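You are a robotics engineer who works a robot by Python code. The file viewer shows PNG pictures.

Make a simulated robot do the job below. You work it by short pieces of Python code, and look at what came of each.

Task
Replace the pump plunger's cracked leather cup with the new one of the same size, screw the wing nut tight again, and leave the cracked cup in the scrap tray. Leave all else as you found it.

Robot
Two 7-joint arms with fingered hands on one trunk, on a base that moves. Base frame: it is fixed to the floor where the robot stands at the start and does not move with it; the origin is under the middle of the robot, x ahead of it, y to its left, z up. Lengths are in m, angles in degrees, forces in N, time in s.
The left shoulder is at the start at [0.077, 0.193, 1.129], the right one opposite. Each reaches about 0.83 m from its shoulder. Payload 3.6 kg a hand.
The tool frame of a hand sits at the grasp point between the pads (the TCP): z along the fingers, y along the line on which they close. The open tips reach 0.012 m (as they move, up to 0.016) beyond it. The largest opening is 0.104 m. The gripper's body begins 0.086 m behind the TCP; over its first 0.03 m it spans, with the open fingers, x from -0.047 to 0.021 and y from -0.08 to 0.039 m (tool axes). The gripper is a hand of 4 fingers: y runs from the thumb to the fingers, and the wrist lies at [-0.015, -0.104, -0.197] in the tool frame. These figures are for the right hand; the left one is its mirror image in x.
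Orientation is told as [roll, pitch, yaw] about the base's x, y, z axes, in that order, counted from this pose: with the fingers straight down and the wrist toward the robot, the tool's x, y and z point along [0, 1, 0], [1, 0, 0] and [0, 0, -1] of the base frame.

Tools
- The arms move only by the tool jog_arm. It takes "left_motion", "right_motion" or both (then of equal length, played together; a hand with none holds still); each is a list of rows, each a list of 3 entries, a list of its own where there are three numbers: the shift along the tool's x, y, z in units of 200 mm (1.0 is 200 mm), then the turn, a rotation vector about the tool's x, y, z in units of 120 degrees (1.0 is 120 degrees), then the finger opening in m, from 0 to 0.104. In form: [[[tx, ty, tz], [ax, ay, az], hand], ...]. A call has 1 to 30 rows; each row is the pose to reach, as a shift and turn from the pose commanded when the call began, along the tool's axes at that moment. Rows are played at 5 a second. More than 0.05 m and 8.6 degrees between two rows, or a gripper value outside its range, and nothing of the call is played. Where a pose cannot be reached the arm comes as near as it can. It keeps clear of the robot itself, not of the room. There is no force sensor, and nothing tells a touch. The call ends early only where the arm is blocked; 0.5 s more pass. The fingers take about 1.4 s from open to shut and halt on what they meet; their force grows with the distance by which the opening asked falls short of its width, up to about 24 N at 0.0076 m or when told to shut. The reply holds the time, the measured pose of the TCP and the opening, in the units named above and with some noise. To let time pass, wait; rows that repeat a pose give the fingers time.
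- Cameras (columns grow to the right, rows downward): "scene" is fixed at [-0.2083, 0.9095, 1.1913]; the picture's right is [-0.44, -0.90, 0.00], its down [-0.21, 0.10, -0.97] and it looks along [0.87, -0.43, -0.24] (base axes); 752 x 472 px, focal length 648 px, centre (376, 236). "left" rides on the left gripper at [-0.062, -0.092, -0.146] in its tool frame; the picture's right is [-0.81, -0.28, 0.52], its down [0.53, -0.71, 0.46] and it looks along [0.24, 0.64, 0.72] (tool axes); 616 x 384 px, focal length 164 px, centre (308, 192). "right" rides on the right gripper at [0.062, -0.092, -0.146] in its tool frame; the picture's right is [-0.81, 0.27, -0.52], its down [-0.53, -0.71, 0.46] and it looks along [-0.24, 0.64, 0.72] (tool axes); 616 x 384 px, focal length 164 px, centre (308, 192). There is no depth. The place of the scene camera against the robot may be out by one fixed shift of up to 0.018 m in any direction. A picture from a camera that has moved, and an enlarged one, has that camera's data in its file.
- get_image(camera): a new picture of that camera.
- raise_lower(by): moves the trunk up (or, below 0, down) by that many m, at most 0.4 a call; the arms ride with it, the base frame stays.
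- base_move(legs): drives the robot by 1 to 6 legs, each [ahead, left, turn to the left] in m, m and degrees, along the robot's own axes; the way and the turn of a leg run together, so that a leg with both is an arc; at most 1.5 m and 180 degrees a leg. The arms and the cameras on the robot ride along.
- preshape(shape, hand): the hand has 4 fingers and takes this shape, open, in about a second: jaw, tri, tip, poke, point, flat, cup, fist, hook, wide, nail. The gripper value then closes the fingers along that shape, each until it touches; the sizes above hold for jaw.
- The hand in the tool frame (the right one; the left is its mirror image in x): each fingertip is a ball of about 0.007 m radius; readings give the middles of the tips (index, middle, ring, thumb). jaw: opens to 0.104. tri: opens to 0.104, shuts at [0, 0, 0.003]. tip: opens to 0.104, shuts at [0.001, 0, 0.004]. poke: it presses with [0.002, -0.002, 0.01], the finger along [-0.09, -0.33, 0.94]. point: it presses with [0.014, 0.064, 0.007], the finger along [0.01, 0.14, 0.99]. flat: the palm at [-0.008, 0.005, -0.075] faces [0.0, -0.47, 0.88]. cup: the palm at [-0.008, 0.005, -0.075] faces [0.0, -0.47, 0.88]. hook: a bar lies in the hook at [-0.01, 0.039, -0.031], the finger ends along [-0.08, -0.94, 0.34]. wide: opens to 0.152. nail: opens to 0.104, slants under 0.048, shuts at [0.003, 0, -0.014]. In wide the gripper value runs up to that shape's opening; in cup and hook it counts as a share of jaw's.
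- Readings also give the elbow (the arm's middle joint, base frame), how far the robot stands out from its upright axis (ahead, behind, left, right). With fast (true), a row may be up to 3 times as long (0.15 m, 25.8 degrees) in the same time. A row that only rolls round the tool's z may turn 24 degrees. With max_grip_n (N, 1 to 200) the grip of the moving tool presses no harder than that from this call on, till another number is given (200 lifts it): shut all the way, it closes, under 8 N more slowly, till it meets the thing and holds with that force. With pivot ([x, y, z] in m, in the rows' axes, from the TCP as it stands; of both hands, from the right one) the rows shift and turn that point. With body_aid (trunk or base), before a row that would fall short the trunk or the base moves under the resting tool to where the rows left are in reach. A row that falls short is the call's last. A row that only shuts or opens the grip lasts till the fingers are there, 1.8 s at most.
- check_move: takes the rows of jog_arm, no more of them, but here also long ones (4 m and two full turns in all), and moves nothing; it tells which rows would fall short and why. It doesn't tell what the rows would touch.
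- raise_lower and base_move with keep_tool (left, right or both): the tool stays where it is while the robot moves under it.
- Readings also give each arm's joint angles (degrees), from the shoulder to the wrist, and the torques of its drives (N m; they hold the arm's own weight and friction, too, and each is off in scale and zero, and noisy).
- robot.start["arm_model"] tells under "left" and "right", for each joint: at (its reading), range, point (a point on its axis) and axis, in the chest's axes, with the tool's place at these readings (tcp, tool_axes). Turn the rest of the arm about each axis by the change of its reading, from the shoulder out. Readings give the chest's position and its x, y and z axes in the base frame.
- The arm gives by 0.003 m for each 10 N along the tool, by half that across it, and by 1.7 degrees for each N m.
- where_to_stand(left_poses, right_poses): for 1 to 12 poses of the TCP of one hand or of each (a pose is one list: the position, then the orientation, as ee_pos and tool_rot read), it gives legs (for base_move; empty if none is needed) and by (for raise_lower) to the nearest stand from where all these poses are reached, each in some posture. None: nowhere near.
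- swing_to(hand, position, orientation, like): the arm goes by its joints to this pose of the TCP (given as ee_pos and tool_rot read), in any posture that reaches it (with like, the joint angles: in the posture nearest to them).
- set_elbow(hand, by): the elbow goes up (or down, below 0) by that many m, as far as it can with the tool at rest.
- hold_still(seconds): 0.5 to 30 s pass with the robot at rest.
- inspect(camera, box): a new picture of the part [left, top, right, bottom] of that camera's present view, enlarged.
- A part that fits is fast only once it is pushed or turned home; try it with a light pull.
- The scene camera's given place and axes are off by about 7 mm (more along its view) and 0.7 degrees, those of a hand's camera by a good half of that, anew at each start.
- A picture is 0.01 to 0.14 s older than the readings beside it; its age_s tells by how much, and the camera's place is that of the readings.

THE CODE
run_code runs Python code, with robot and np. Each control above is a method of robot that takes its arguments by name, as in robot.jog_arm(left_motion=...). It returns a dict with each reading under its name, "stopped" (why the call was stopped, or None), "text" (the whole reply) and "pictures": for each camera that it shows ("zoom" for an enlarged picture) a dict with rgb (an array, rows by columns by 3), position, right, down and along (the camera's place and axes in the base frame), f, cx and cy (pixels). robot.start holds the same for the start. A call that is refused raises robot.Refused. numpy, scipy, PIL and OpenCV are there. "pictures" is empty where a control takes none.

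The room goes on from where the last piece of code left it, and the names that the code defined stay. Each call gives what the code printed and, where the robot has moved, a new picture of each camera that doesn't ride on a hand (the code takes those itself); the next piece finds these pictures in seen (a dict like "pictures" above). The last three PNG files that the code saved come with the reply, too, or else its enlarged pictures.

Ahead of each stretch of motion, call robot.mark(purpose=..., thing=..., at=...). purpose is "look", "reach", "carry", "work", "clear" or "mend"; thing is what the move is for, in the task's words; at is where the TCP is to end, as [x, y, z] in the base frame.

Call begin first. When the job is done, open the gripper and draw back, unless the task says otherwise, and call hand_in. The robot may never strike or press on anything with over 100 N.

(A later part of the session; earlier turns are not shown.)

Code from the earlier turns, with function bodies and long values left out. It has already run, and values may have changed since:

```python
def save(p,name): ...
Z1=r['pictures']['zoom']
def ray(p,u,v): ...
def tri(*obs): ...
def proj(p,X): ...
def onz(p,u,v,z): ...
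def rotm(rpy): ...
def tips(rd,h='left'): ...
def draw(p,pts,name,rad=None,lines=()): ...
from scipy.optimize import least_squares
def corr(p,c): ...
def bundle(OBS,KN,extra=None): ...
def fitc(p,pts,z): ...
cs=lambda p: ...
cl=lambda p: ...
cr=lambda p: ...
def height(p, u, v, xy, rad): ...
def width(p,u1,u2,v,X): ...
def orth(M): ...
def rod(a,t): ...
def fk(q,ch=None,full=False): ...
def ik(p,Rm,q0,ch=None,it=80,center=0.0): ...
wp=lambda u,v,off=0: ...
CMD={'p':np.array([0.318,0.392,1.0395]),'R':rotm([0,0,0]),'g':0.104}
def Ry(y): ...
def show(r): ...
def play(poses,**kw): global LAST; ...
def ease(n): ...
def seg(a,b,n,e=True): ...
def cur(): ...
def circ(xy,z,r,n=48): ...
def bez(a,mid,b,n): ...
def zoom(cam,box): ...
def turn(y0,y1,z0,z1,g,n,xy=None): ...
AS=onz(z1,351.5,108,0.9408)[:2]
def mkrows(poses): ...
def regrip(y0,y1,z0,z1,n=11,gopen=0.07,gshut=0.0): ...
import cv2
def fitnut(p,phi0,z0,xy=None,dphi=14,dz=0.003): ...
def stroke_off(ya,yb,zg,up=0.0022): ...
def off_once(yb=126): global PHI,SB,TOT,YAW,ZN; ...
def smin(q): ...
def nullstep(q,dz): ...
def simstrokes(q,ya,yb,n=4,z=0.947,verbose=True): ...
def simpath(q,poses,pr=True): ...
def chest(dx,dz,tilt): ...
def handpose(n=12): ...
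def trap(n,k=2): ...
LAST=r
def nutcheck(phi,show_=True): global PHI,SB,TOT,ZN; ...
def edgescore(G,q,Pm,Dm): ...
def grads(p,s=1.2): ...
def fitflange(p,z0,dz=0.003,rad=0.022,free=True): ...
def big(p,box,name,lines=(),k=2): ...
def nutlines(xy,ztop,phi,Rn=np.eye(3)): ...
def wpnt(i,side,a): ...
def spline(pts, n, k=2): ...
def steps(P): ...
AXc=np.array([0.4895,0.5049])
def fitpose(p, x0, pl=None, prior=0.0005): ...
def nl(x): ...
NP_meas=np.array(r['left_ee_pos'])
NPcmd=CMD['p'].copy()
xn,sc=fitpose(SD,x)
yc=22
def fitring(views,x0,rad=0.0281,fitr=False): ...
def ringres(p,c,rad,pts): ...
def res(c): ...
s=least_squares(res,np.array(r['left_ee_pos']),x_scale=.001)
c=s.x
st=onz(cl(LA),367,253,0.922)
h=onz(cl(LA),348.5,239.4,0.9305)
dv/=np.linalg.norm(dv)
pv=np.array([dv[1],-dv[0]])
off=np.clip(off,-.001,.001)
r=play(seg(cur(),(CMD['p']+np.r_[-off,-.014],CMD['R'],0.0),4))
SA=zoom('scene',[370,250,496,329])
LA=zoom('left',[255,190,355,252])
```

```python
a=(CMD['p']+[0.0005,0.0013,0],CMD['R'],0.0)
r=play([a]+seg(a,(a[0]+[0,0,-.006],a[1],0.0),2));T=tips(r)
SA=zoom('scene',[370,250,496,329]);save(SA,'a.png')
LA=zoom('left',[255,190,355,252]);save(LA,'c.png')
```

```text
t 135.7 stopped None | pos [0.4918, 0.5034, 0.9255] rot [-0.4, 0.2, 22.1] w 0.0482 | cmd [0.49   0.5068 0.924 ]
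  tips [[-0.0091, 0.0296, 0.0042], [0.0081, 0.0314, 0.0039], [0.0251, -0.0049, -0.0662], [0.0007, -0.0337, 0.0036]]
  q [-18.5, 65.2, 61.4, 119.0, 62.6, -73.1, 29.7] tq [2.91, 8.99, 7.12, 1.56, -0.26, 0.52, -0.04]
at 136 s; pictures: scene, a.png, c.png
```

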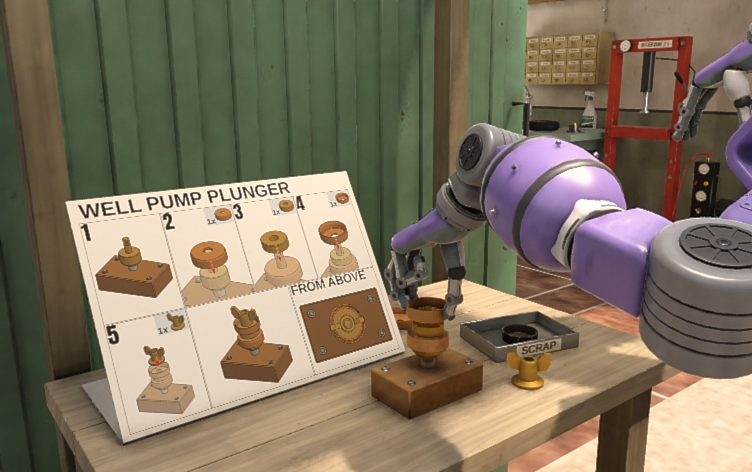

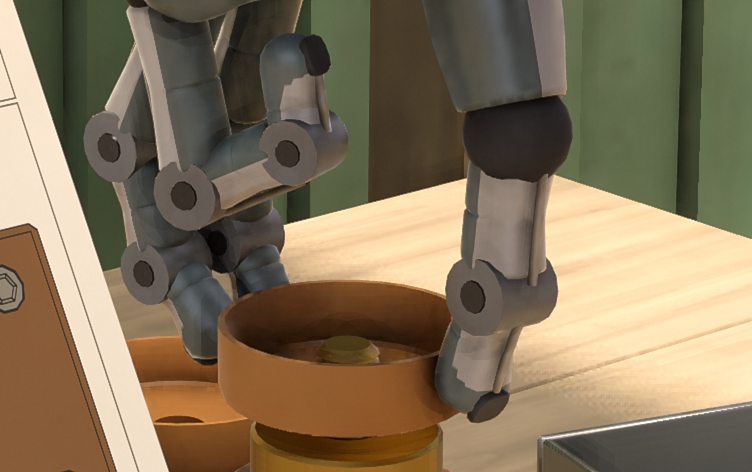

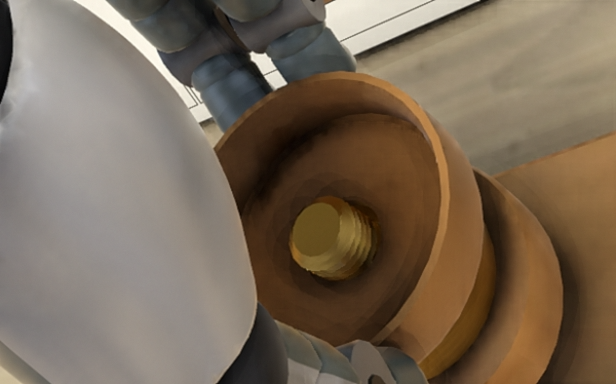

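```python
r=play(seg(cur(),(CMD['p']+[0,0,-.0092],CMD['R'],0.0),3));T=tips(r)
SA=zoom('scene',[370,262,496,341]);draw(cs(SA),[],'a.png',lines=[circ(AS,.9188,.028)])
LA=zoom('left',[255,190,355,252]);save(LA,'c.png')
```

```text
t 136.5 stopped None | pos [0.4895, 0.5043, 0.9151] rot [-0.3, 0.2, 22.0] w 0.0482 | cmd [0.49   0.5068 0.9148]
  tips [[-0.0091, 0.0296, 0.0042], [0.0081, 0.0314, 0.0039], [0.0251, -0.0049, -0.0662], [0.0007, -0.0337, 0.0036]]
  q [-18.6, 64.6, 60.4, 119.0, 61.8, -72.0, 29.7] tq [2.57, 9.38, 5.55, 1.32, -0.2, 0.59, 0.07]
at 137 s; pictures: scene, a.png, c.png
```

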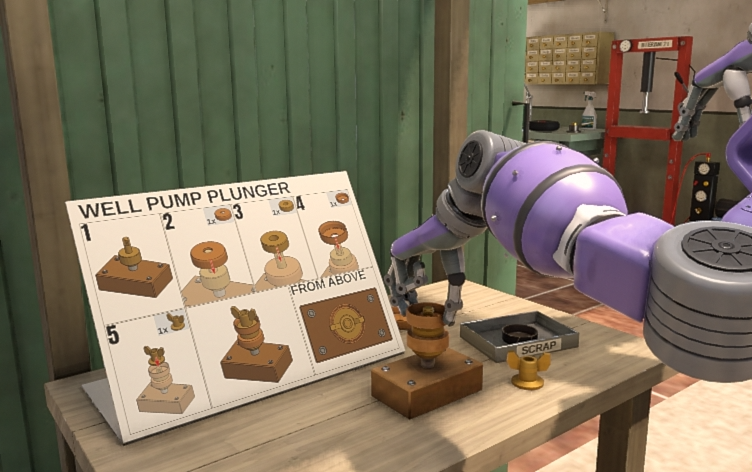

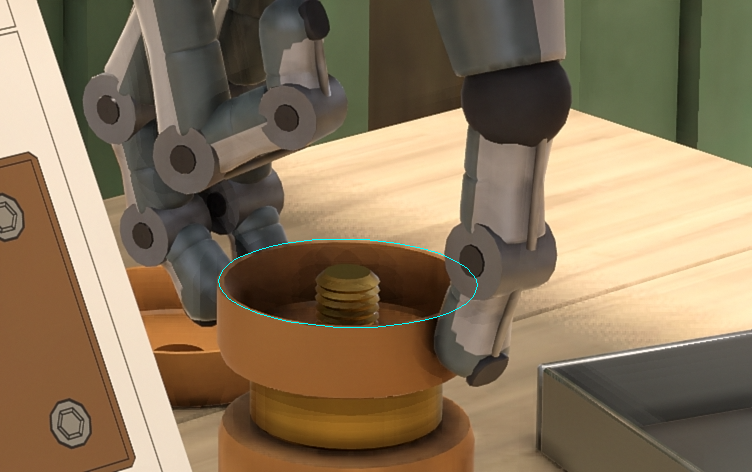

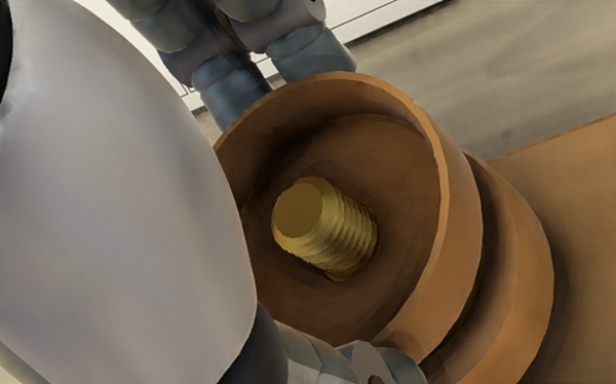

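```python
robot.mark(purpose='clear',thing='new cup',at=[*map(float,AXc),0.945])
r=play([(CMD['p'],CMD['R'],0.07)])
NPc=np.array([0.4543,0.3655])-(NP_meas[:2]-NPcmd[:2])+[-.001,0.0];YN=-36
P=spline([(CMD['p'],yc,0.07),(np.r_[CMD['p'][:2],0.944],18,0.07),(np.r_[0.478,0.455,0.952],-5,0.06),(np.r_[0.458,0.385,0.92],-26,0.048),(np.r_[NPc,0.856],YN,0.046)],14)
steps(P);simpath(r['left_joint angles'],P)
ck=robot.check_move(left_motion=mkrows(P+[(np.r_[NPc,0.822],Ry(YN),0.04)]))['text'];print(ck);assert ck.startswith('every')
robot.mark(purpose='reach',thing='wing nut',at=[0.454,0.3655,0.826])
r=play(P);T=tips(r)
SC=zoom('scene',[370,262,496,341]);draw(cs(SC),[],'a.png',lines=[circ(AS,.9188,.028)])
SD=zoom('scene',[465,315,591,394]);draw(cs(SD),T,'b.png',.007,lines=nl(xn))
LA=zoom('left',[245,170,375,270]); draw(cl(LA),T,'c.png',.007,lines=nl(xn))
```

```text
t 138.1 stopped None | pos [0.4908, 0.5042, 0.9154] rot [-0.4, 0.1, 22.1] w 0.0698 | cmd [0.49   0.5068 0.9148]
  tips [[-0.0097, 0.0419, 0.0033], [0.0068, 0.0423, 0.0038], [0.0249, -0.0076, -0.0561], [-0.0002, -0.0435, 0.0037]]
  q [-18.7, 64.6, 60.2, 119.0, 61.7, -71.9, 29.8] tq [2.92, 9.0, 6.86, 1.77, -0.32, 0.53, 0.01]
rows 14 max shift 0.0233 max turn 6.9
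  end [-20.  61.  49. 125.  88. -63. -27.] max step 5.9 smin 0.097 j6min -75 elbow [0.0898 0.4754 1.0298] 0.0
every row is in reach
left fingertips at the last pose, as now bent (base frame): [[0.482, 0.335, 0.818], [0.492, 0.348, 0.818], [0.462, 0.391, 0.878], [0.419, 0.392, 0.819]]
t 141.3 stopped None | pos [0.4536, 0.3667, 0.8565] rot [-0.2, -0.1, -36.1] w 0.0466 | cmd [0.4522 0.369  0.856 ]
  tips [[-0.0074, 0.0312, 0.0036], [0.0091, 0.0299, 0.0042], [0.0249, -0.0076, -0.0561], [0.0002, -0.0314, 0.0029]]
  q [-20.2, 60.7, 49.9, 125.6, 88.7, -62.6, -26.9] tq [1.65, 7.4, 6.41, 2.51, 0.2, 0.48, 0.0]
at 141 s; pictures: scene, a.png, b.png, c.png
```

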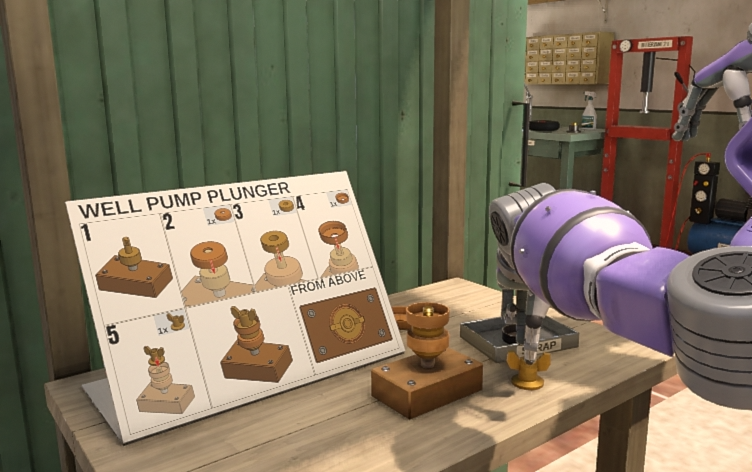

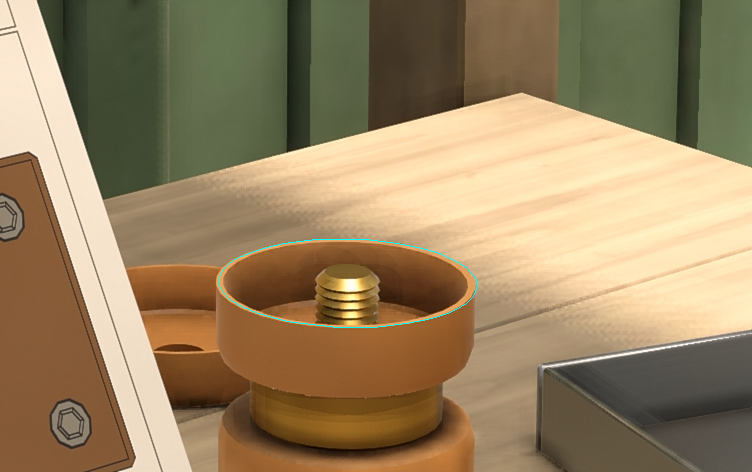

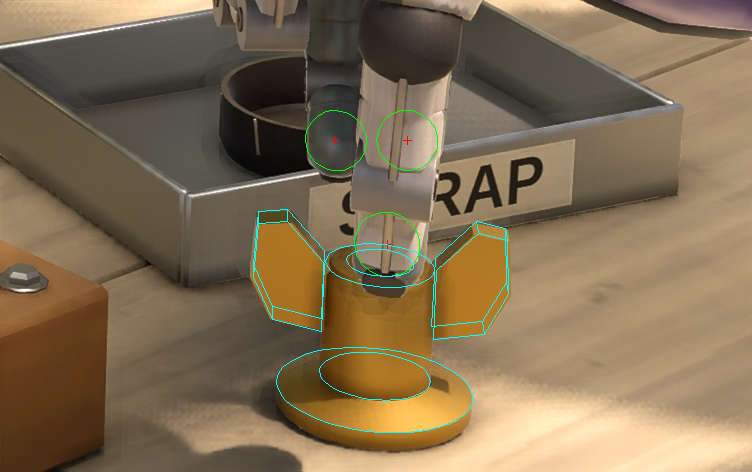

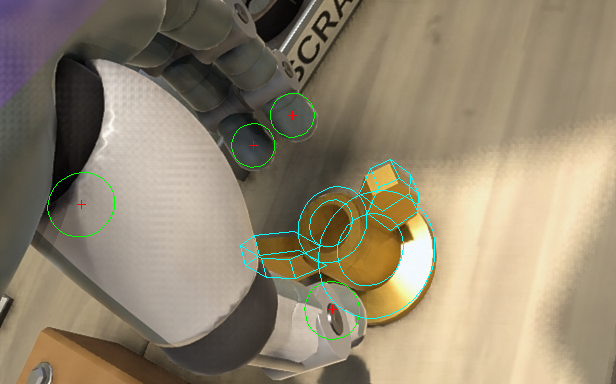

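```python
g=(CMD['p']+[0,-.0005,-.0302],Ry(YN),0.036)
r=play(seg(cur(),g,4)+[(g[0],g[1],0.0)],max_grip_n=14);T=tips(r)
SD=zoom('scene',[465,315,591,394]);x,sc=fitpose(SD,xn);print(x,sc);draw(cs(SD),T,'b.png',.007,lines=nl(x))
LA=zoom('left',[255,190,355,252]); draw(cl(LA),[],'c.png',lines=nl(x))
```

```text
t 144.3 stopped None | pos [0.4533, 0.3648, 0.8252] rot [-0.2, -0.1, -36.1] w 0.0146 | cmd [0.4522 0.3685 0.8258]
  tips [[-0.009, 0.0103, 0.0036], [0.0094, 0.0107, 0.0037], [0.0247, -0.007, -0.0621], [0.0003, -0.0208, 0.0032]]
  q [-20.0, 60.7, 44.0, 124.1, 86.0, -57.9, -28.3] tq [2.16, 7.57, 6.64, 2.91, 0.3, 0.55, 0.01]
[  0.4542   0.3656   0.8338   0.5777  -0.1598 231.9552] 4.753317356099955
at 144 s; pictures: scene, b.png, c.png
```

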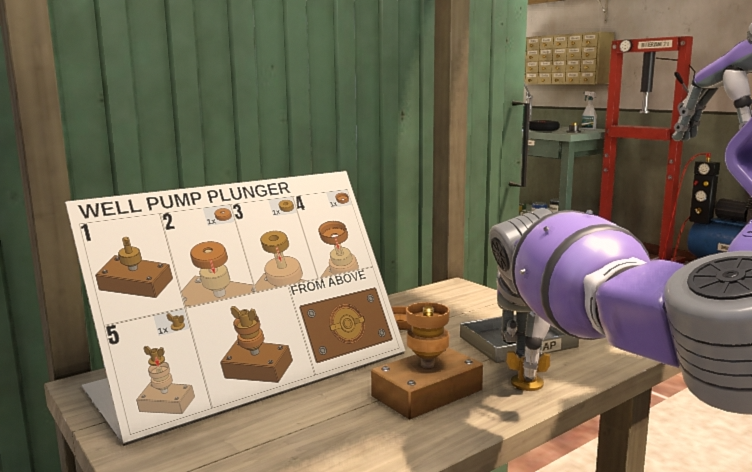

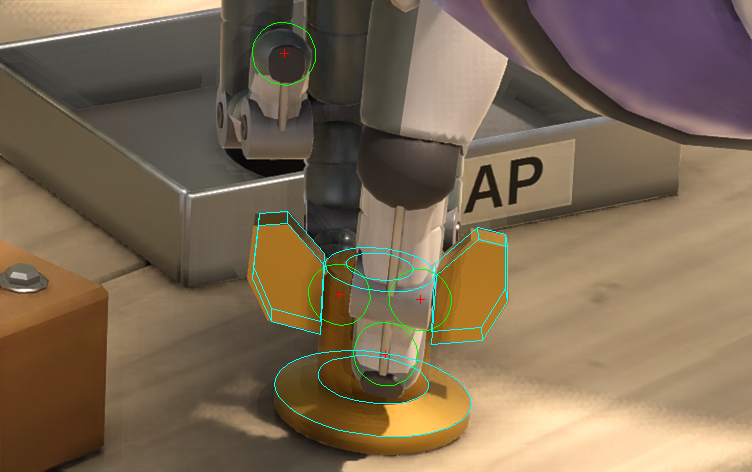

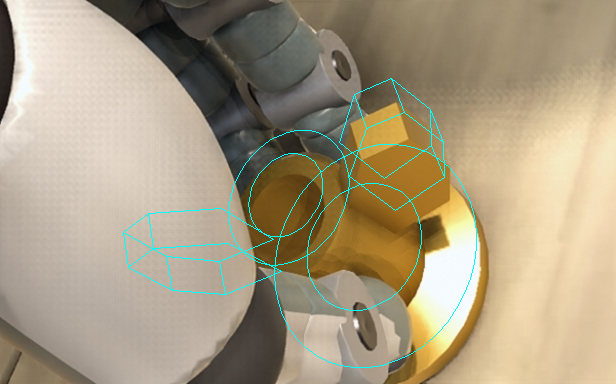

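```python
def centre_tool(rd):
    P=np.array(rd['left_fingertips'])[[0,1,3],:2];A=np.c_[2*P,np.ones(3)];s=np.linalg.solve(A,(P**2).sum(1));return s[:2],np.sqrt(s[2]+s[:2]@s[:2])
print(centre_tool(r))
OFF=np.r_[centre_tool(r)[0],0];YI=90
def tcp_for(xy,z,y): return np.r_[xy,z]-Ry(y)@OFF
AXc=np.array([0.4893,0.5060])
P=spline([(CMD['p'],YN,0),(np.r_[CMD['p'][:2]+[.002,.002],0.865],-30,0),(np.r_[0.466,0.405,0.935],-8,0),(np.r_[0.482,0.47,0.968],25,0),(tcp_for(AXc,0.966,65),65,0),(tcp_for(AXc,0.9575,YI),YI,0)],21)
steps(P);simpath(r['left_joint angles'],P)
ck=robot.check_move(left_motion=mkrows(P))['text'];print(ck);assert ck.startswith('every')
print([ (np.round(p[0],3).tolist()) for p in P])
robot.mark(purpose='carry',thing='wing nut',at=[*map(float,AXc),0.94])
r=play(P);T=tips(r);print(centre_tool(r))
SB=zoom('scene',[370,250,496,329]);c0=np.array(r['left_ee_pos'])+rotm(r['left_tool_rot'])@OFF+[0,0,.009]
x,sc=fitpose(SB,[*c0,0,0,YI+88]);print(c0,x,sc);draw(cs(SB),[],'a.png',lines=nl(x)+[circ(AS,.922,.004)])
LB=zoom('left',[255,190,355,252]); draw(cl(LB),[],'b.png',lines=nl(x)+[circ(AS,.9188,.028)])
```

```text
(array([ 0.0005, -0.0038]), np.float64(0.01700485540056477))
rows 21 max shift 0.0252 max turn 7.0
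  end [ -21.   89.   58.  117.   57. -110.  108.] max step 7.9 smin 0.091 j6min -110 elbow [0.2042 0.5044 1.1274] 0.0
every row is in reach
left fingertips at the last pose, as now bent (base frame): [[0.5, 0.518, 0.953], [0.482, 0.519, 0.953], [0.466, 0.501, 1.018], [0.491, 0.487, 0.954]]
[[0.452, 0.369, 0.835], [0.453, 0.37, 0.854], [0.455, 0.372, 0.876], [0.458, 0.381, 0.899], [0.462, 0.393, 0.921], [0.466, 0.406, 0.935], [0.47, 0.419, 0.946], [0.473, 0.434, 0.955], [0.477, 0.449, 0.962], [0.48, 0.462, 0.967], [0.483, 0.472, 0.968], [0.485, 0.482, 0.968], [0.487, 0.491, 0.968], [0.489, 0.499, 0.967], [0.49, 0.505, 0.967], [0.491, 0.509, 0.966], [0.491, 0.509, 0.966], [0.491, 0.51, 0.964], [0.491, 0.51, 0.961], [0.49, 0.51, 0.959], [0.49, 0.51, 0.958]]
t 149.0 stopped None | pos [0.4906, 0.509, 0.9571] rot [-0.2, -0.1, 90.3] w 0.0134 | cmd [0.4898 0.5098 0.9575]
  tips [[-0.0091, 0.0096, 0.0033], [0.0103, 0.0116, 0.004], [0.0246, -0.0041, -0.0661], [0.0002, -0.0199, 0.0034]]
  q [-17.6, 88.7, 54.1, 116.8, 56.6, -109.8, 108.4] tq [6.75, 9.8, 6.84, -0.13, -0.74, -0.17, 0.03]
(array([ 0.002 , -0.0031]), np.float64(0.0168853731126572))
[0.4901 0.5052 0.9661] [  0.4897   0.5046   0.9658   0.0349  -0.4899 175.9798] 5.511377800162949
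at 149 s; pictures: scene, a.png, b.png
```

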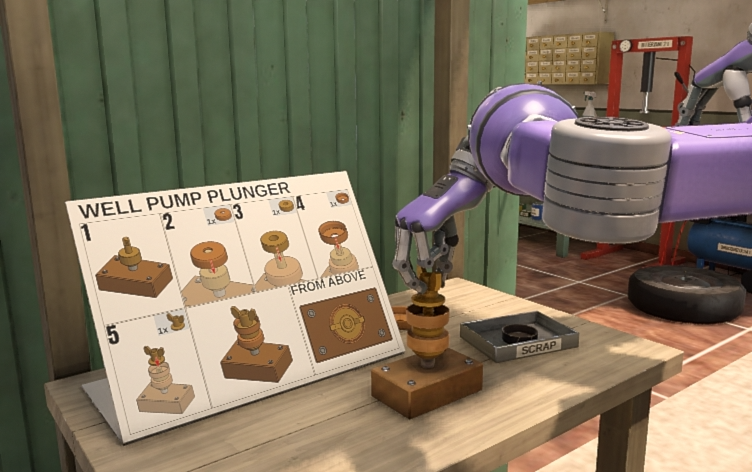

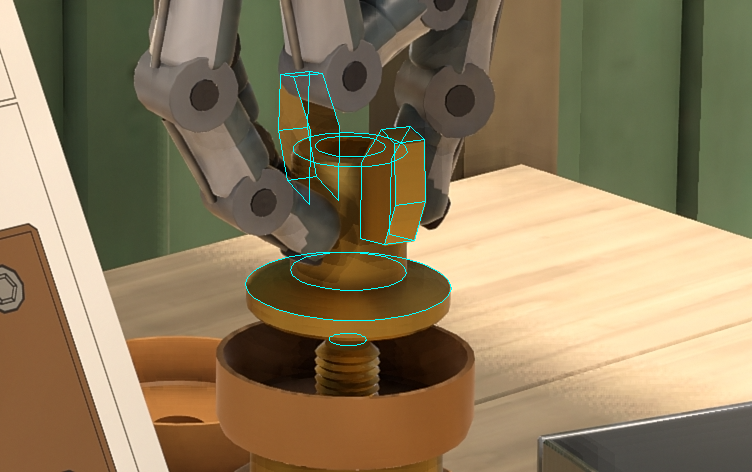

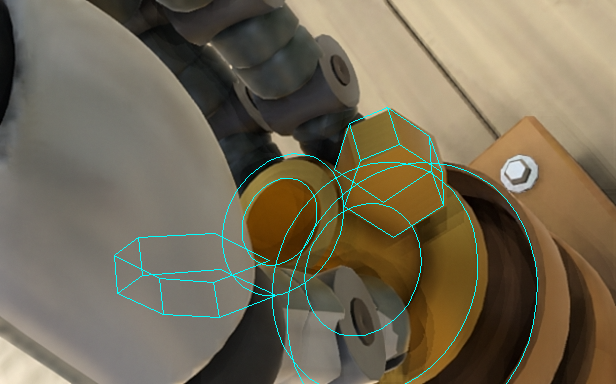

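```python
r=play(seg(cur(),(CMD['p']+[0,0.0003,-.0125],CMD['R'],0.0),4))
SB=zoom('scene',[370,250,496,329]);x,sc=fitpose(SB,[*AS,0.9535,0,0,176]);print(x,sc);draw(cs(SB),[],'a.png',lines=nl(x))
LB=zoom('left',[255,190,355,252]); draw(cl(LB),[],'b.png',lines=nl(x)+[circ(AS,.9188,.028)])
```

```text
t 150.2 stopped None | pos [0.4904, 0.5088, 0.9438] rot [-0.2, 0.0, 90.3] w 0.0136 | cmd [0.4898 0.5101 0.945 ]
  tips [[-0.0091, 0.0096, 0.0033], [0.0103, 0.0116, 0.004], [0.0246, -0.0041, -0.0661], [-0.0003, -0.0221, 0.0033]]
  q [-18.4, 88.4, 52.8, 116.9, 55.8, -108.2, 109.3] tq [6.65, 9.13, 6.84, 0.21, -0.92, -0.26, 0.07]
[  0.4888   0.5059   0.9538  -1.2632  -1.7975 175.3464] 4.781934772110424
at 150 s; pictures: scene, a.png, b.png
```

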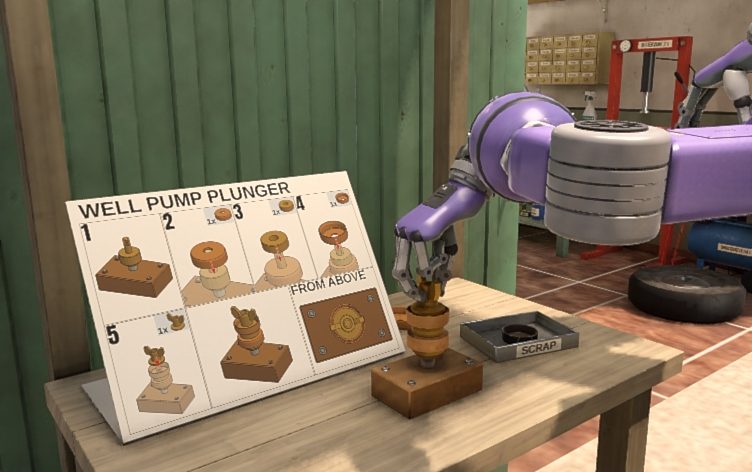

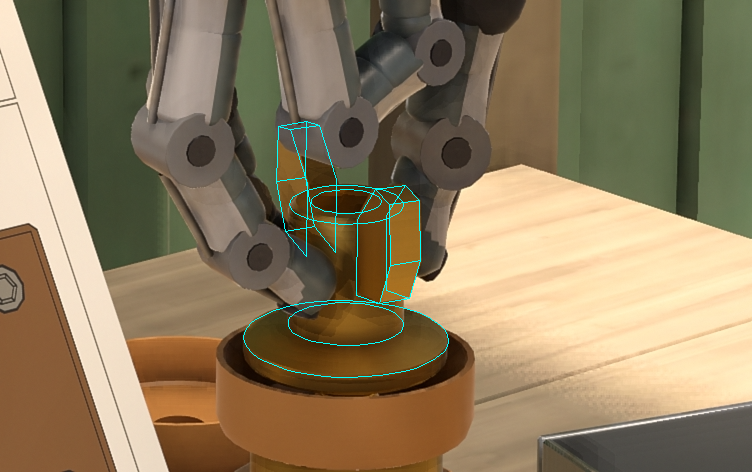

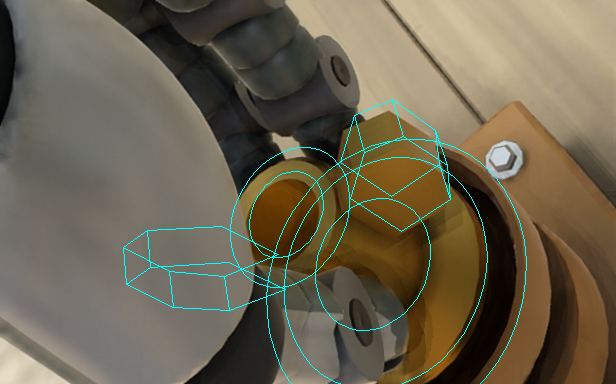

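```python
a=(CMD['p']+[0.0008,-0.0010,-.001],CMD['R'],0.0)
r=play([a]+seg(a,(a[0]+[0,0,-.005],a[1],0.0),2));print(centre_tool(r))
SB=zoom('scene',[370,262,496,341]);x,sc=fitpose(SB,[*AS,0.9492,0,0,176]);print(x,sc);draw(cs(SB),[],'a.png',lines=nl(x))
LB=zoom('left',[255,190,355,252]); draw(cl(LB),[],'b.png',lines=nl(x)+[circ(AS,.9188,.028)])
```

```text
t 151.0 stopped None | pos [0.4923, 0.5079, 0.9405] rot [-0.3, -0.1, 90.3] w 0.0136 | cmd [0.4906 0.5091 0.939 ]
  tips [[-0.0091, 0.0096, 0.0033], [0.0103, 0.0116, 0.004], [0.0246, -0.0041, -0.0661], [-0.0001, -0.0198, 0.0032]]
  q [-18.9, 88.7, 52.1, 117.1, 55.7, -107.4, 110.5] tq [6.37, 8.22, 6.07, 1.3, 0.0, -0.05, -0.09]
(array([ 0.002 , -0.0031]), np.float64(0.01685603304753897))
[  0.489    0.5054   0.949   -0.4749  -0.4956 175.232 ] 5.288392820082385
at 151 s; pictures: scene, a.png, b.png
```

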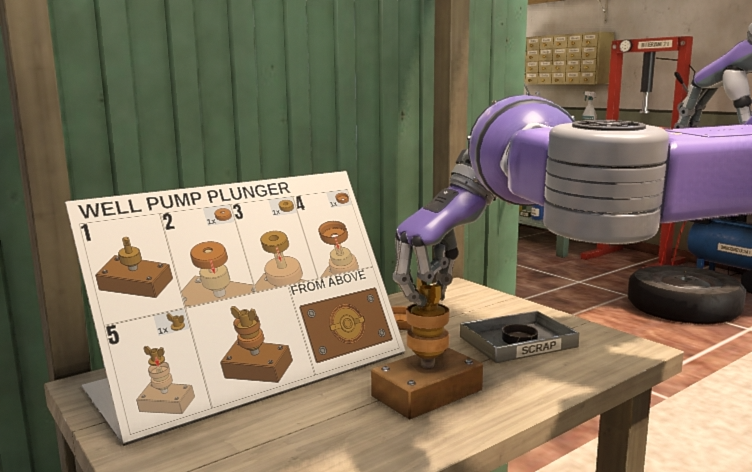

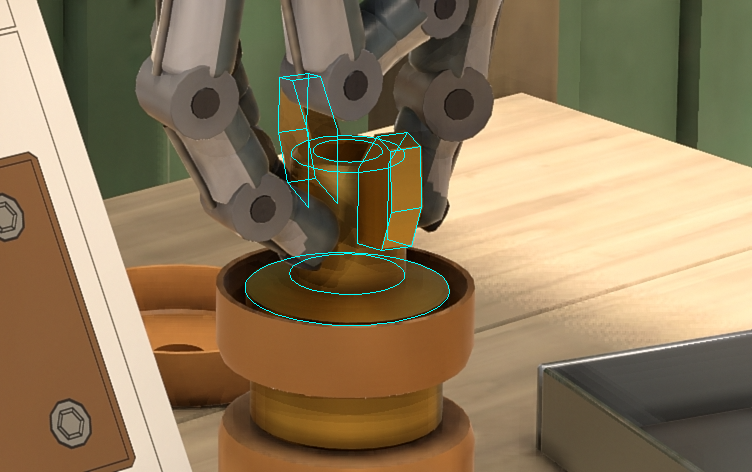

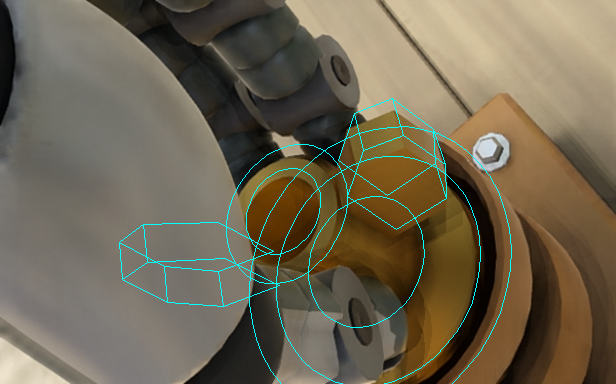

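```python
OFF=np.array([0.0012,-0.0033,0]);AXc=(CMD['p']+Ry(90)@OFF)[:2];print(AXc)
P=[(tcp_for(AXc,0.939-0.0012*s,90-172*s),Ry(90-172*s),0.0) for s in trap(23)]
steps(P);simpath(r['left_joint angles'],P)
robot.mark(purpose='work',thing='wing nut',at=[*map(float,AXc),0.938])
r=play(P);print(centre_tool(r));YAW=-82
SB=zoom('scene',[370,262,496,341]);f=fitnut(SB,190,0.9485,dphi=20,dz=.002);x,sc=fitpose(SB,[*AS,f[2],0,0,f[1]]);print(f,x,sc);draw(cs(SB),[],'a.png',lines=nl(x))
LB=zoom('left',[255,190,355,252]); draw(cl(LB),[],'b.png',lines=nl(x))
```

```text
[0.4894 0.5058]
rows 23 max shift 0.0005 max turn 8.0
  end [-16.  92.  46.  73. 129. -94. -96.] max step 10.9 smin 0.068 j6min -106 elbow [0.2193 0.5028 1.1371] 0.0
t 156.0 stopped None | pos [0.4883, 0.5009, 0.939] rot [0.1, -0.7, -82.0] w 0.0126 | cmd [0.4887 0.5024 0.9378]
  tips [[-0.0074, 0.0084, 0.0038], [0.01, 0.0102, 0.0039], [0.0246, -0.0041, -0.0661], [-0.0007, -0.0203, 0.0028]]
  q [-15.8, 92.0, 45.9, 72.8, 128.9, -94.2, -96.2] tq [7.49, 12.16, 6.95, -0.1, 0.77, 1.1, -0.33]
(array([ 0.0027, -0.0044]), np.float64(0.016290898960591584))
(np.float64(1.9860700816975676), np.float64(187.0), np.float64(0.9480999999999998)) [  0.4898   0.5046   0.9482   0.5011   0.5184 186.4534] 4.161121855180225
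at 156 s; pictures: scene, a.png, b.png
```

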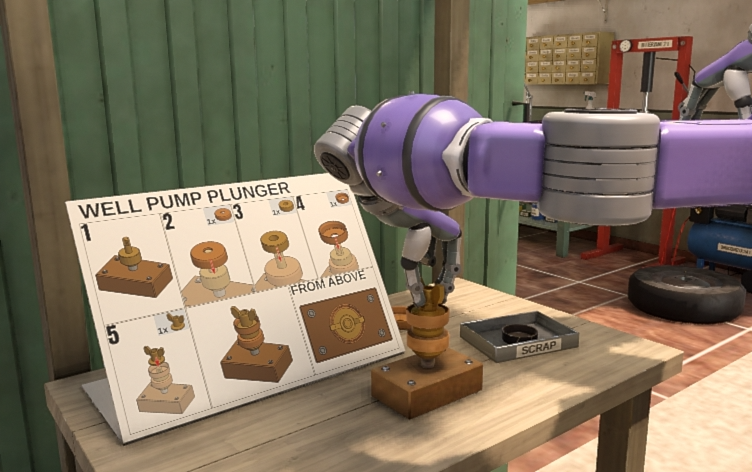

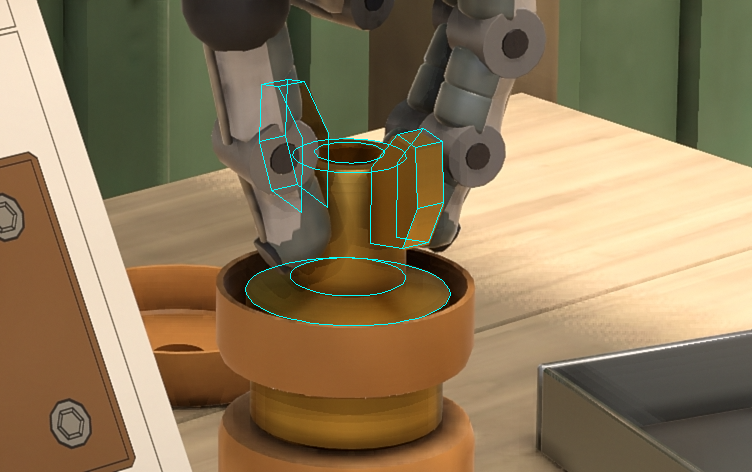

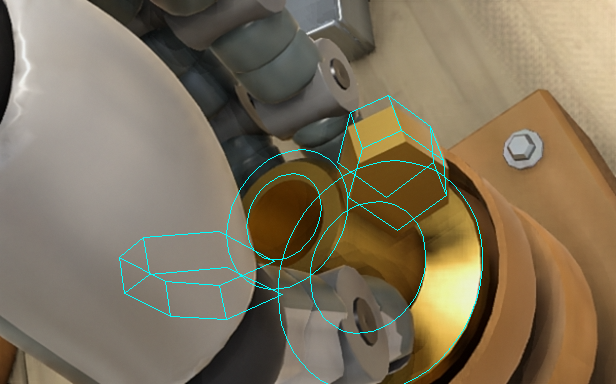

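```python
PHI,ZN,TOT=186.5,0.9482,169
AXc=np.array([0.4893,0.5053])
def regrip2(y0,y1,z1,n=12,gopen=0.072):
    p0=CMD['p'].copy();P=[(p0,Ry(y0),0.034)];sg=np.sign(y1-y0);c=np.r_[AXc,z1]
    P.append((c,Ry(y0+7*sg),gopen))
    y0=y0+7*sg
    for s in trap(n,1.5):
        left=abs(y1-y0)*(1-s);P.append((c,Ry(y0+s*(y1-y0)),gopen if left>30 else 0.04+(gopen-0.04)*left/30))
    P.append((c,Ry(y1),0.0));return P
def on_once(yb=-82,n=13,**kw):
    global PHI,ZN,TOT,YAW,SB,r
    ya=min(PHI-90-2,100);zg=max(ZN-0.007,0.9378)
    P=regrip2(YAW,ya,zg,11)+turn(ya,yb,zg,zg-.001,0.0,n)
    q=np.array(LAST['left_joint angles']);qs=[]
    for p_,R_,g_ in P: q=ik(p_,R_,q)[0];qs.append(q)
    assert min(map(smin,qs))>0.045 and max(q_[0] for q_ in qs)<3,(min(map(smin,qs)),qs[-1])
    robot.mark(purpose='work',thing='wing nut',at=[*map(float,AXc),zg-.001])
    r=play(P,**kw);YAW=yb
    SB=zoom('scene',[370,262,496,341]);f=fitnut(SB,yb+270+8,ZN-0.0009,dphi=18,dz=.0015)
    d=180+PHI-f[1];drop=ZN-f[2];TOT+=d;PHI,ZN=f[1],f[2];ex=ZN-(0.949-TOT/360*0.00175)
    print('fit',f,'turned',d,'drop',drop,'total',TOT,'excess',ex)
    draw(cs(SB),[],'a.png',lines=nutlines(AS,f[2],f[1]))
    return abs(ex)<0.0006 and d>160 and f[0]>1.8 and not r['stopped'] and 'reach' not in r['text']
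for i in range(2):
    if not on_once():break
LB=zoom('left',[255,190,355,252]); save(LB,'b.png')
```

```text
t 164.2 stopped None | pos [0.49, 0.5049, 0.9405] rot [0.3, -0.6, -81.6] w 0.0164 | cmd [0.4893 0.5053 0.9402]
  tips [[-0.0089, 0.0147, 0.0037], [0.0087, 0.0128, 0.004], [0.025, -0.0051, -0.0651], [-0.0012, -0.0167, 0.0035]]
  q [-15.7, 92.6, 45.4, 71.5, 129.4, -94.2, -97.0] tq [8.19, 12.92, 7.34, 0.3, 1.43, 0.96, -0.18]
fit (np.float64(2.149709534521482), np.float64(200.0), np.float64(0.9467)) turned 166.5 drop 0.0015000000000000568 total 335.5 excess -0.0006690972222221925
at 164 s; pictures: scene, a.png, b.png
```

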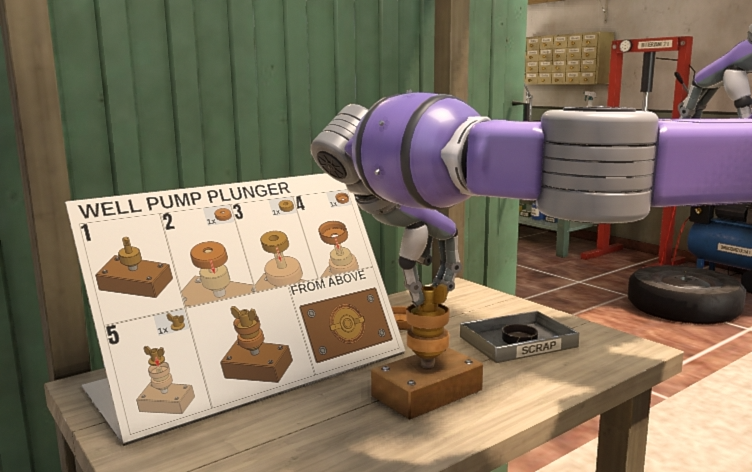

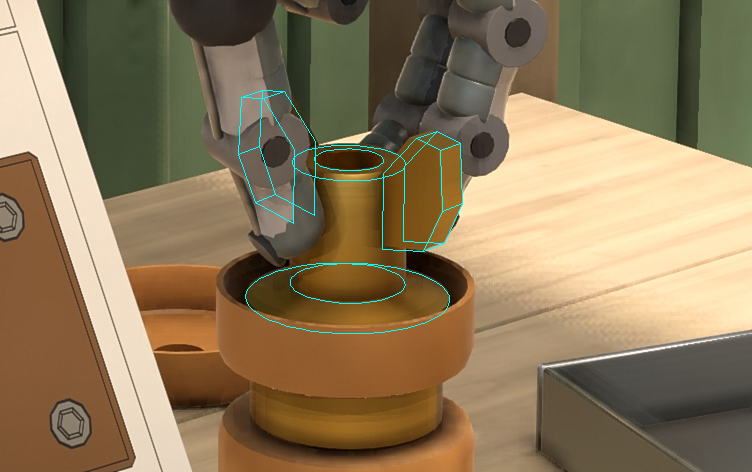

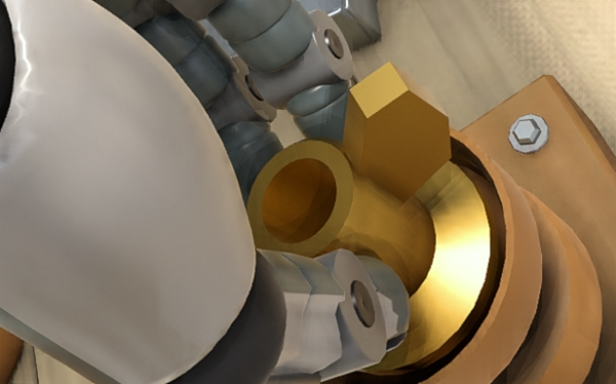

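```python
ZN=0.9472
def on_once(yb=-87,n=13,**kw):
    global PHI,ZN,TOT,YAW,SB,r
    ya=min(PHI-90-2,102);zg=max(ZN-0.007,0.9378)
    P=regrip2(YAW,ya,zg,11)+turn(ya,yb,zg,zg-.0008,0.0,n)
    q=np.array(LAST['left_joint angles']);qs=[]
    for p_,R_,g_ in P: q=ik(p_,R_,q)[0];qs.append(q)
    assert min(map(smin,qs))>0.045 and max(q_[0] for q_ in qs)<3,(min(map(smin,qs)),qs[-1])
    robot.mark(purpose='work',thing='wing nut',at=[*map(float,AXc),zg-.001])
    r=play(P,**kw);YAW=yb
    SB=zoom('scene',[370,262,496,341]);f=fitnut(SB,yb+270+12,ZN-0.0009,dphi=18,dz=.0015)
    d=180+PHI-f[1];drop=ZN-f[2];TOT+=d;PHI,ZN=f[1],f[2];ex=ZN-(0.949-TOT/360*0.00175)
    print('fit',f,'turned',d,'drop',drop,'total',TOT,'excess',ex)
    draw(cs(SB),[],'a.png',lines=nutlines(AS,f[2],f[1]))
    return abs(ex)<0.0009 and d>160 and f[0]>1.8 and not r['stopped'] and 'reach' not in r['text']
for i in range(3):
    if not on_once(max_grip_n=200):break
LB=zoom('left',[255,190,355,252]); save(LB,'b.png')
```

```text
t 172.3 stopped None | pos [0.4883, 0.5038, 0.9382] rot [0.8, -0.4, -86.8] w 0.0154 | cmd [0.4893 0.5053 0.9394]
  tips [[-0.0081, 0.0134, 0.0045], [0.0082, 0.0139, 0.0035], [0.0249, -0.0038, -0.0662], [-0.0023, -0.0161, 0.0016]]
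  q [-14.3, 94.2, 42.8, 70.5, 130.3, -96.1, -101.9] tq [7.94, 13.57, 6.98, 1.04, 1.48, 1.12, -0.26]
fit (np.float64(2.159381783740097), np.float64(201.0), np.float64(0.9450000000000001)) turned 179.0 drop 0.0021999999999999797 total 514.5 excess -0.0014989583333332446
at 172 s; pictures: scene, a.png, b.png
```

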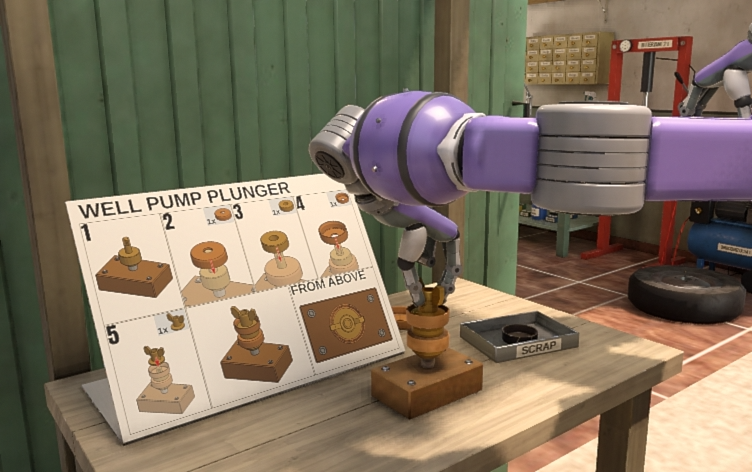

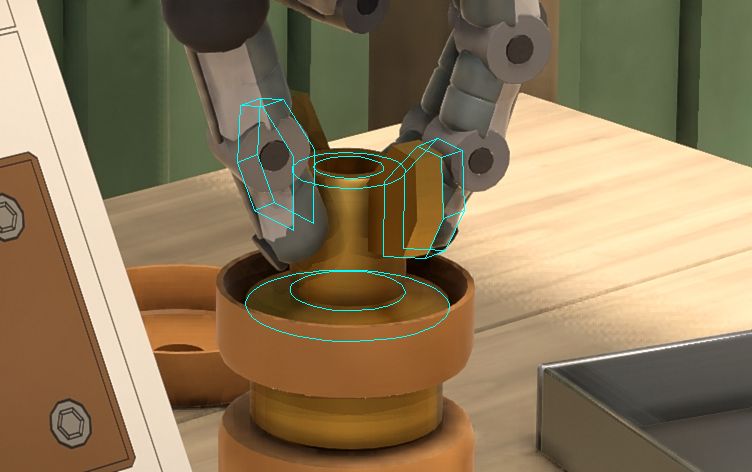

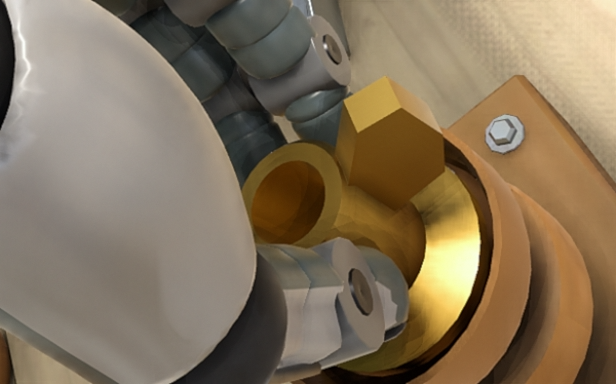

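```python
def brass(p):
    im=np.asarray(p['rgb']).astype(np.uint8);hsv=cv2.cvtColor(cv2.GaussianBlur(im,(0,0),1.0),cv2.COLOR_RGB2HSV_FULL).astype(float)
    h=hsv[...,0]*360/256;m=(h>31)&(h<55)&(hsv[...,1]>0.62*255)
    m=cv2.morphologyEx(m.astype(np.uint8),cv2.MORPH_OPEN,np.ones((3,3),np.uint8))>0
    q=dict(p);out=im.copy();out[~m]=(70,70,70);q['rgb']=out;return q
_fitnut=fitnut
def fitnut(p,*a,**k): return _fitnut(brass(p),*a,**k)
print('tight at start',fitnut(Z1,101,0.9411,dz=.001))
f=fitnut(SB,192,0.9462,dphi=16,dz=.0015);print(f)
draw(cs(brass(SB)),[],'b.png');draw(cs(SB),[],'a.png',lines=nutlines(AS,f[2],f[1]))
```

```text
tight at start (np.float64(2.3489673835362868), np.float64(101.0), np.float64(0.9408))
(np.float64(1.740339431704646), np.float64(186.0), np.float64(0.9458))
at 172 s; pictures: b.png, a.png
```

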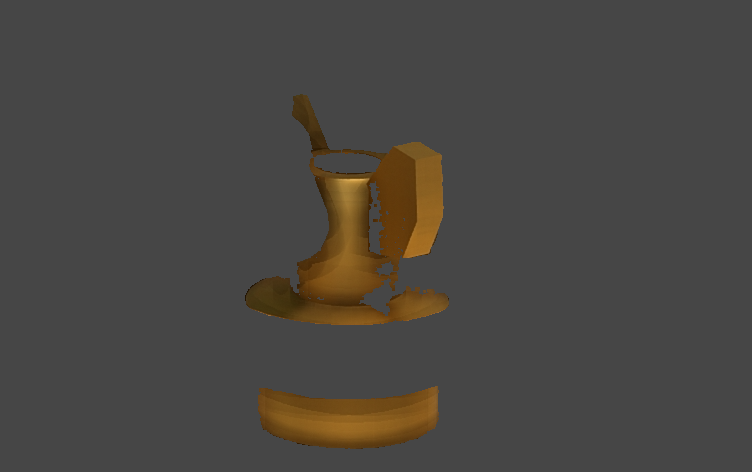

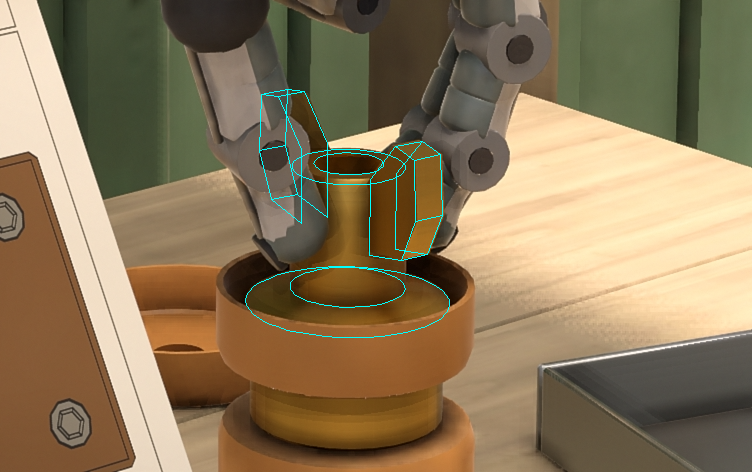

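```python
PHI,ZN,TOT=186,0.9458,530
def on_once(yb=-85,n=13,**kw):
    global PHI,ZN,TOT,YAW,SB,r
    ya=min(PHI-90-1,102);zg=max(ZN-0.0065,0.9378)
    P=regrip2(YAW,ya,zg,11)+turn(ya,yb,zg,zg-.0006,0.0,n)
    q=np.array(LAST['left_joint angles']);qs=[]
    for p_,R_,g_ in P: q=ik(p_,R_,q)[0];qs.append(q)
    assert min(map(smin,qs))>0.045 and max(q_[0] for q_ in qs)<3,(min(map(smin,qs)),qs[-1])
    robot.mark(purpose='work',thing='wing nut',at=[*map(float,AXc),zg-.001])
    r=play(P,**kw);YAW=yb
    SB=zoom('scene',[370,262,496,341]);f=fitnut(SB,yb+270+10,ZN-0.0009,dphi=18,dz=.0012)
    d=180+PHI-f[1];drop=ZN-f[2];TOT+=d;PHI,ZN=f[1],f[2];ex=ZN-(0.9486-TOT/360*0.00175)
    print('fit',f,'turned',d,'drop',drop,'total',TOT,'excess',ex)
    draw(cs(SB),[],'a.png',lines=nutlines(AS,f[2],f[1]))
    return abs(ex)<0.0007 and d>160 and f[0]>1.5 and not r['stopped'] and 'reach' not in r['text']
for i in range(3):
    if not on_once():break
LB=zoom('left',[255,190,355,252]); save(LB,'b.png')
```

```text
t 180.5 stopped None | pos [0.488, 0.5039, 0.9368] rot [-0.3, -0.4, -84.7] w 0.0149 | cmd [0.4893 0.5053 0.9387]
  tips [[-0.0078, 0.0124, 0.0038], [0.0082, 0.0139, 0.0035], [0.0259, -0.0045, -0.0663], [-0.0015, -0.0161, 0.0014]]
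  q [-16.8, 93.8, 45.4, 70.7, 129.9, -95.7, -99.5] tq [8.81, 12.87, 7.67, -0.34, 1.26, 1.0, -0.25]
fit (np.float64(1.829130754565136), np.float64(185.0), np.float64(0.9447999999999999)) turned 181.0 drop 0.001000000000000112 total 711.0 excess -0.00034375000000008704
t 188.5 stopped None | pos [0.4885, 0.5033, 0.9373] rot [0.1, -0.5, -84.8] w 0.015 | cmd [0.4893 0.5053 0.9377]
  tips [[-0.0084, 0.0117, 0.0037], [0.0086, 0.0123, 0.0029], [0.0249, -0.0041, -0.066], [-0.0042, -0.0187, 0.0015]]
  q [-17.0, 94.0, 45.2, 70.5, 130.3, -95.3, -100.0] tq [7.85, 12.19, 6.76, -0.59, 0.78, 0.93, -0.27]
fit (np.float64(1.616665092076899), np.float64(190.0), np.float64(0.9438999999999997)) turned 175.0 drop 0.0009000000000001229 total 886.0 excess -0.0003930555555557991
t 196.3 stopped None | pos [0.4882, 0.5064, 0.936] rot [0.2, -0.3, -84.7] w 0.016 | cmd [0.4893 0.5053 0.9372]
  tips [[-0.0087, 0.0143, 0.0035], [0.0083, 0.0147, 0.0025], [0.0248, -0.0037, -0.0654], [-0.0019, -0.0168, 0.0032]]
  q [-15.9, 93.7, 43.9, 70.7, 130.0, -95.0, -100.2] tq [8.97, 13.24, 7.97, -0.04, 1.51, 1.2, -0.28]
fit (np.float64(1.8173717131681042), np.float64(187.0), np.float64(0.9427999999999996)) turned 183.0 drop 0.001100000000000101 total 1069.0 excess -0.0006034722222225675
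at 196 s; pictures: scene, a.png, b.png
```

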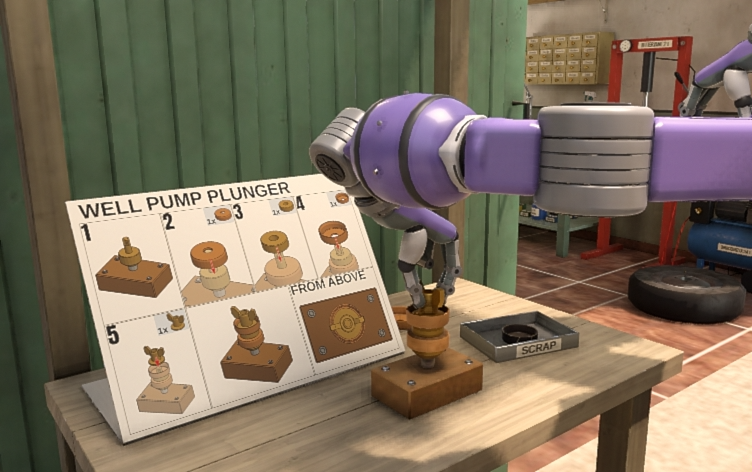

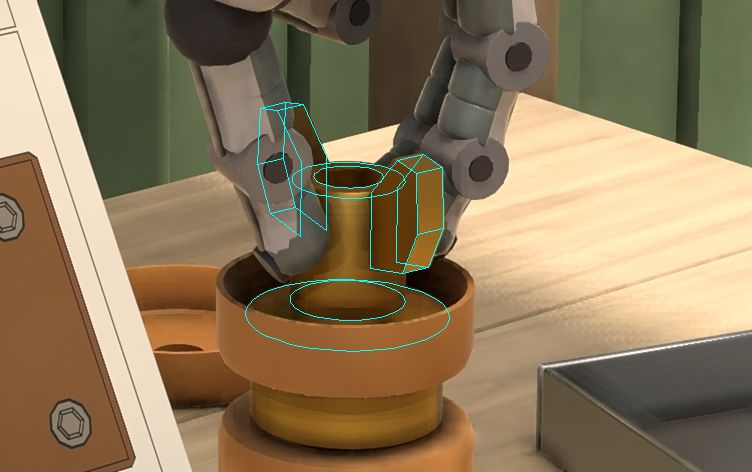

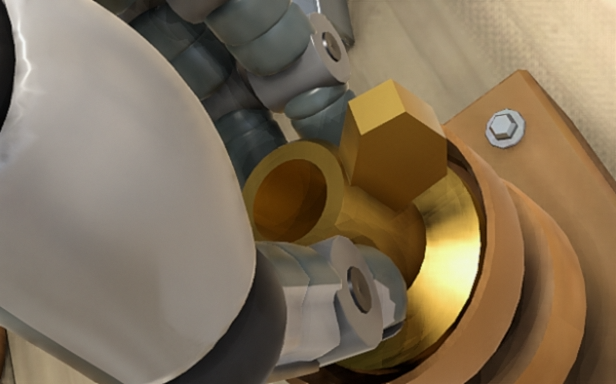

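```python
on_once()
LB=zoom('left',[255,190,355,252]); save(LB,'b.png')
```

```text
t 204.6 stopped None | pos [0.4875, 0.5047, 0.9359] rot [0.1, -0.2, -84.8] w 0.0121 | cmd [0.4893 0.5053 0.9372]
  tips [[-0.008, 0.0129, 0.004], [0.0095, 0.0138, 0.0038], [0.0247, -0.0046, -0.066], [-0.0019, -0.0168, 0.0032]]
  q [-15.8, 94.0, 42.9, 70.7, 130.3, -94.6, -100.5] tq [8.26, 13.72, 7.62, 0.51, 1.53, 1.65, -0.33]
fit (np.float64(1.7493956767814973), np.float64(187.0), np.float64(0.9418999999999995)) turned 180.0 drop 0.0009000000000001229 total 1249.0 excess -0.0006284722222227312
at 205 s; pictures: scene, a.png, b.png
```

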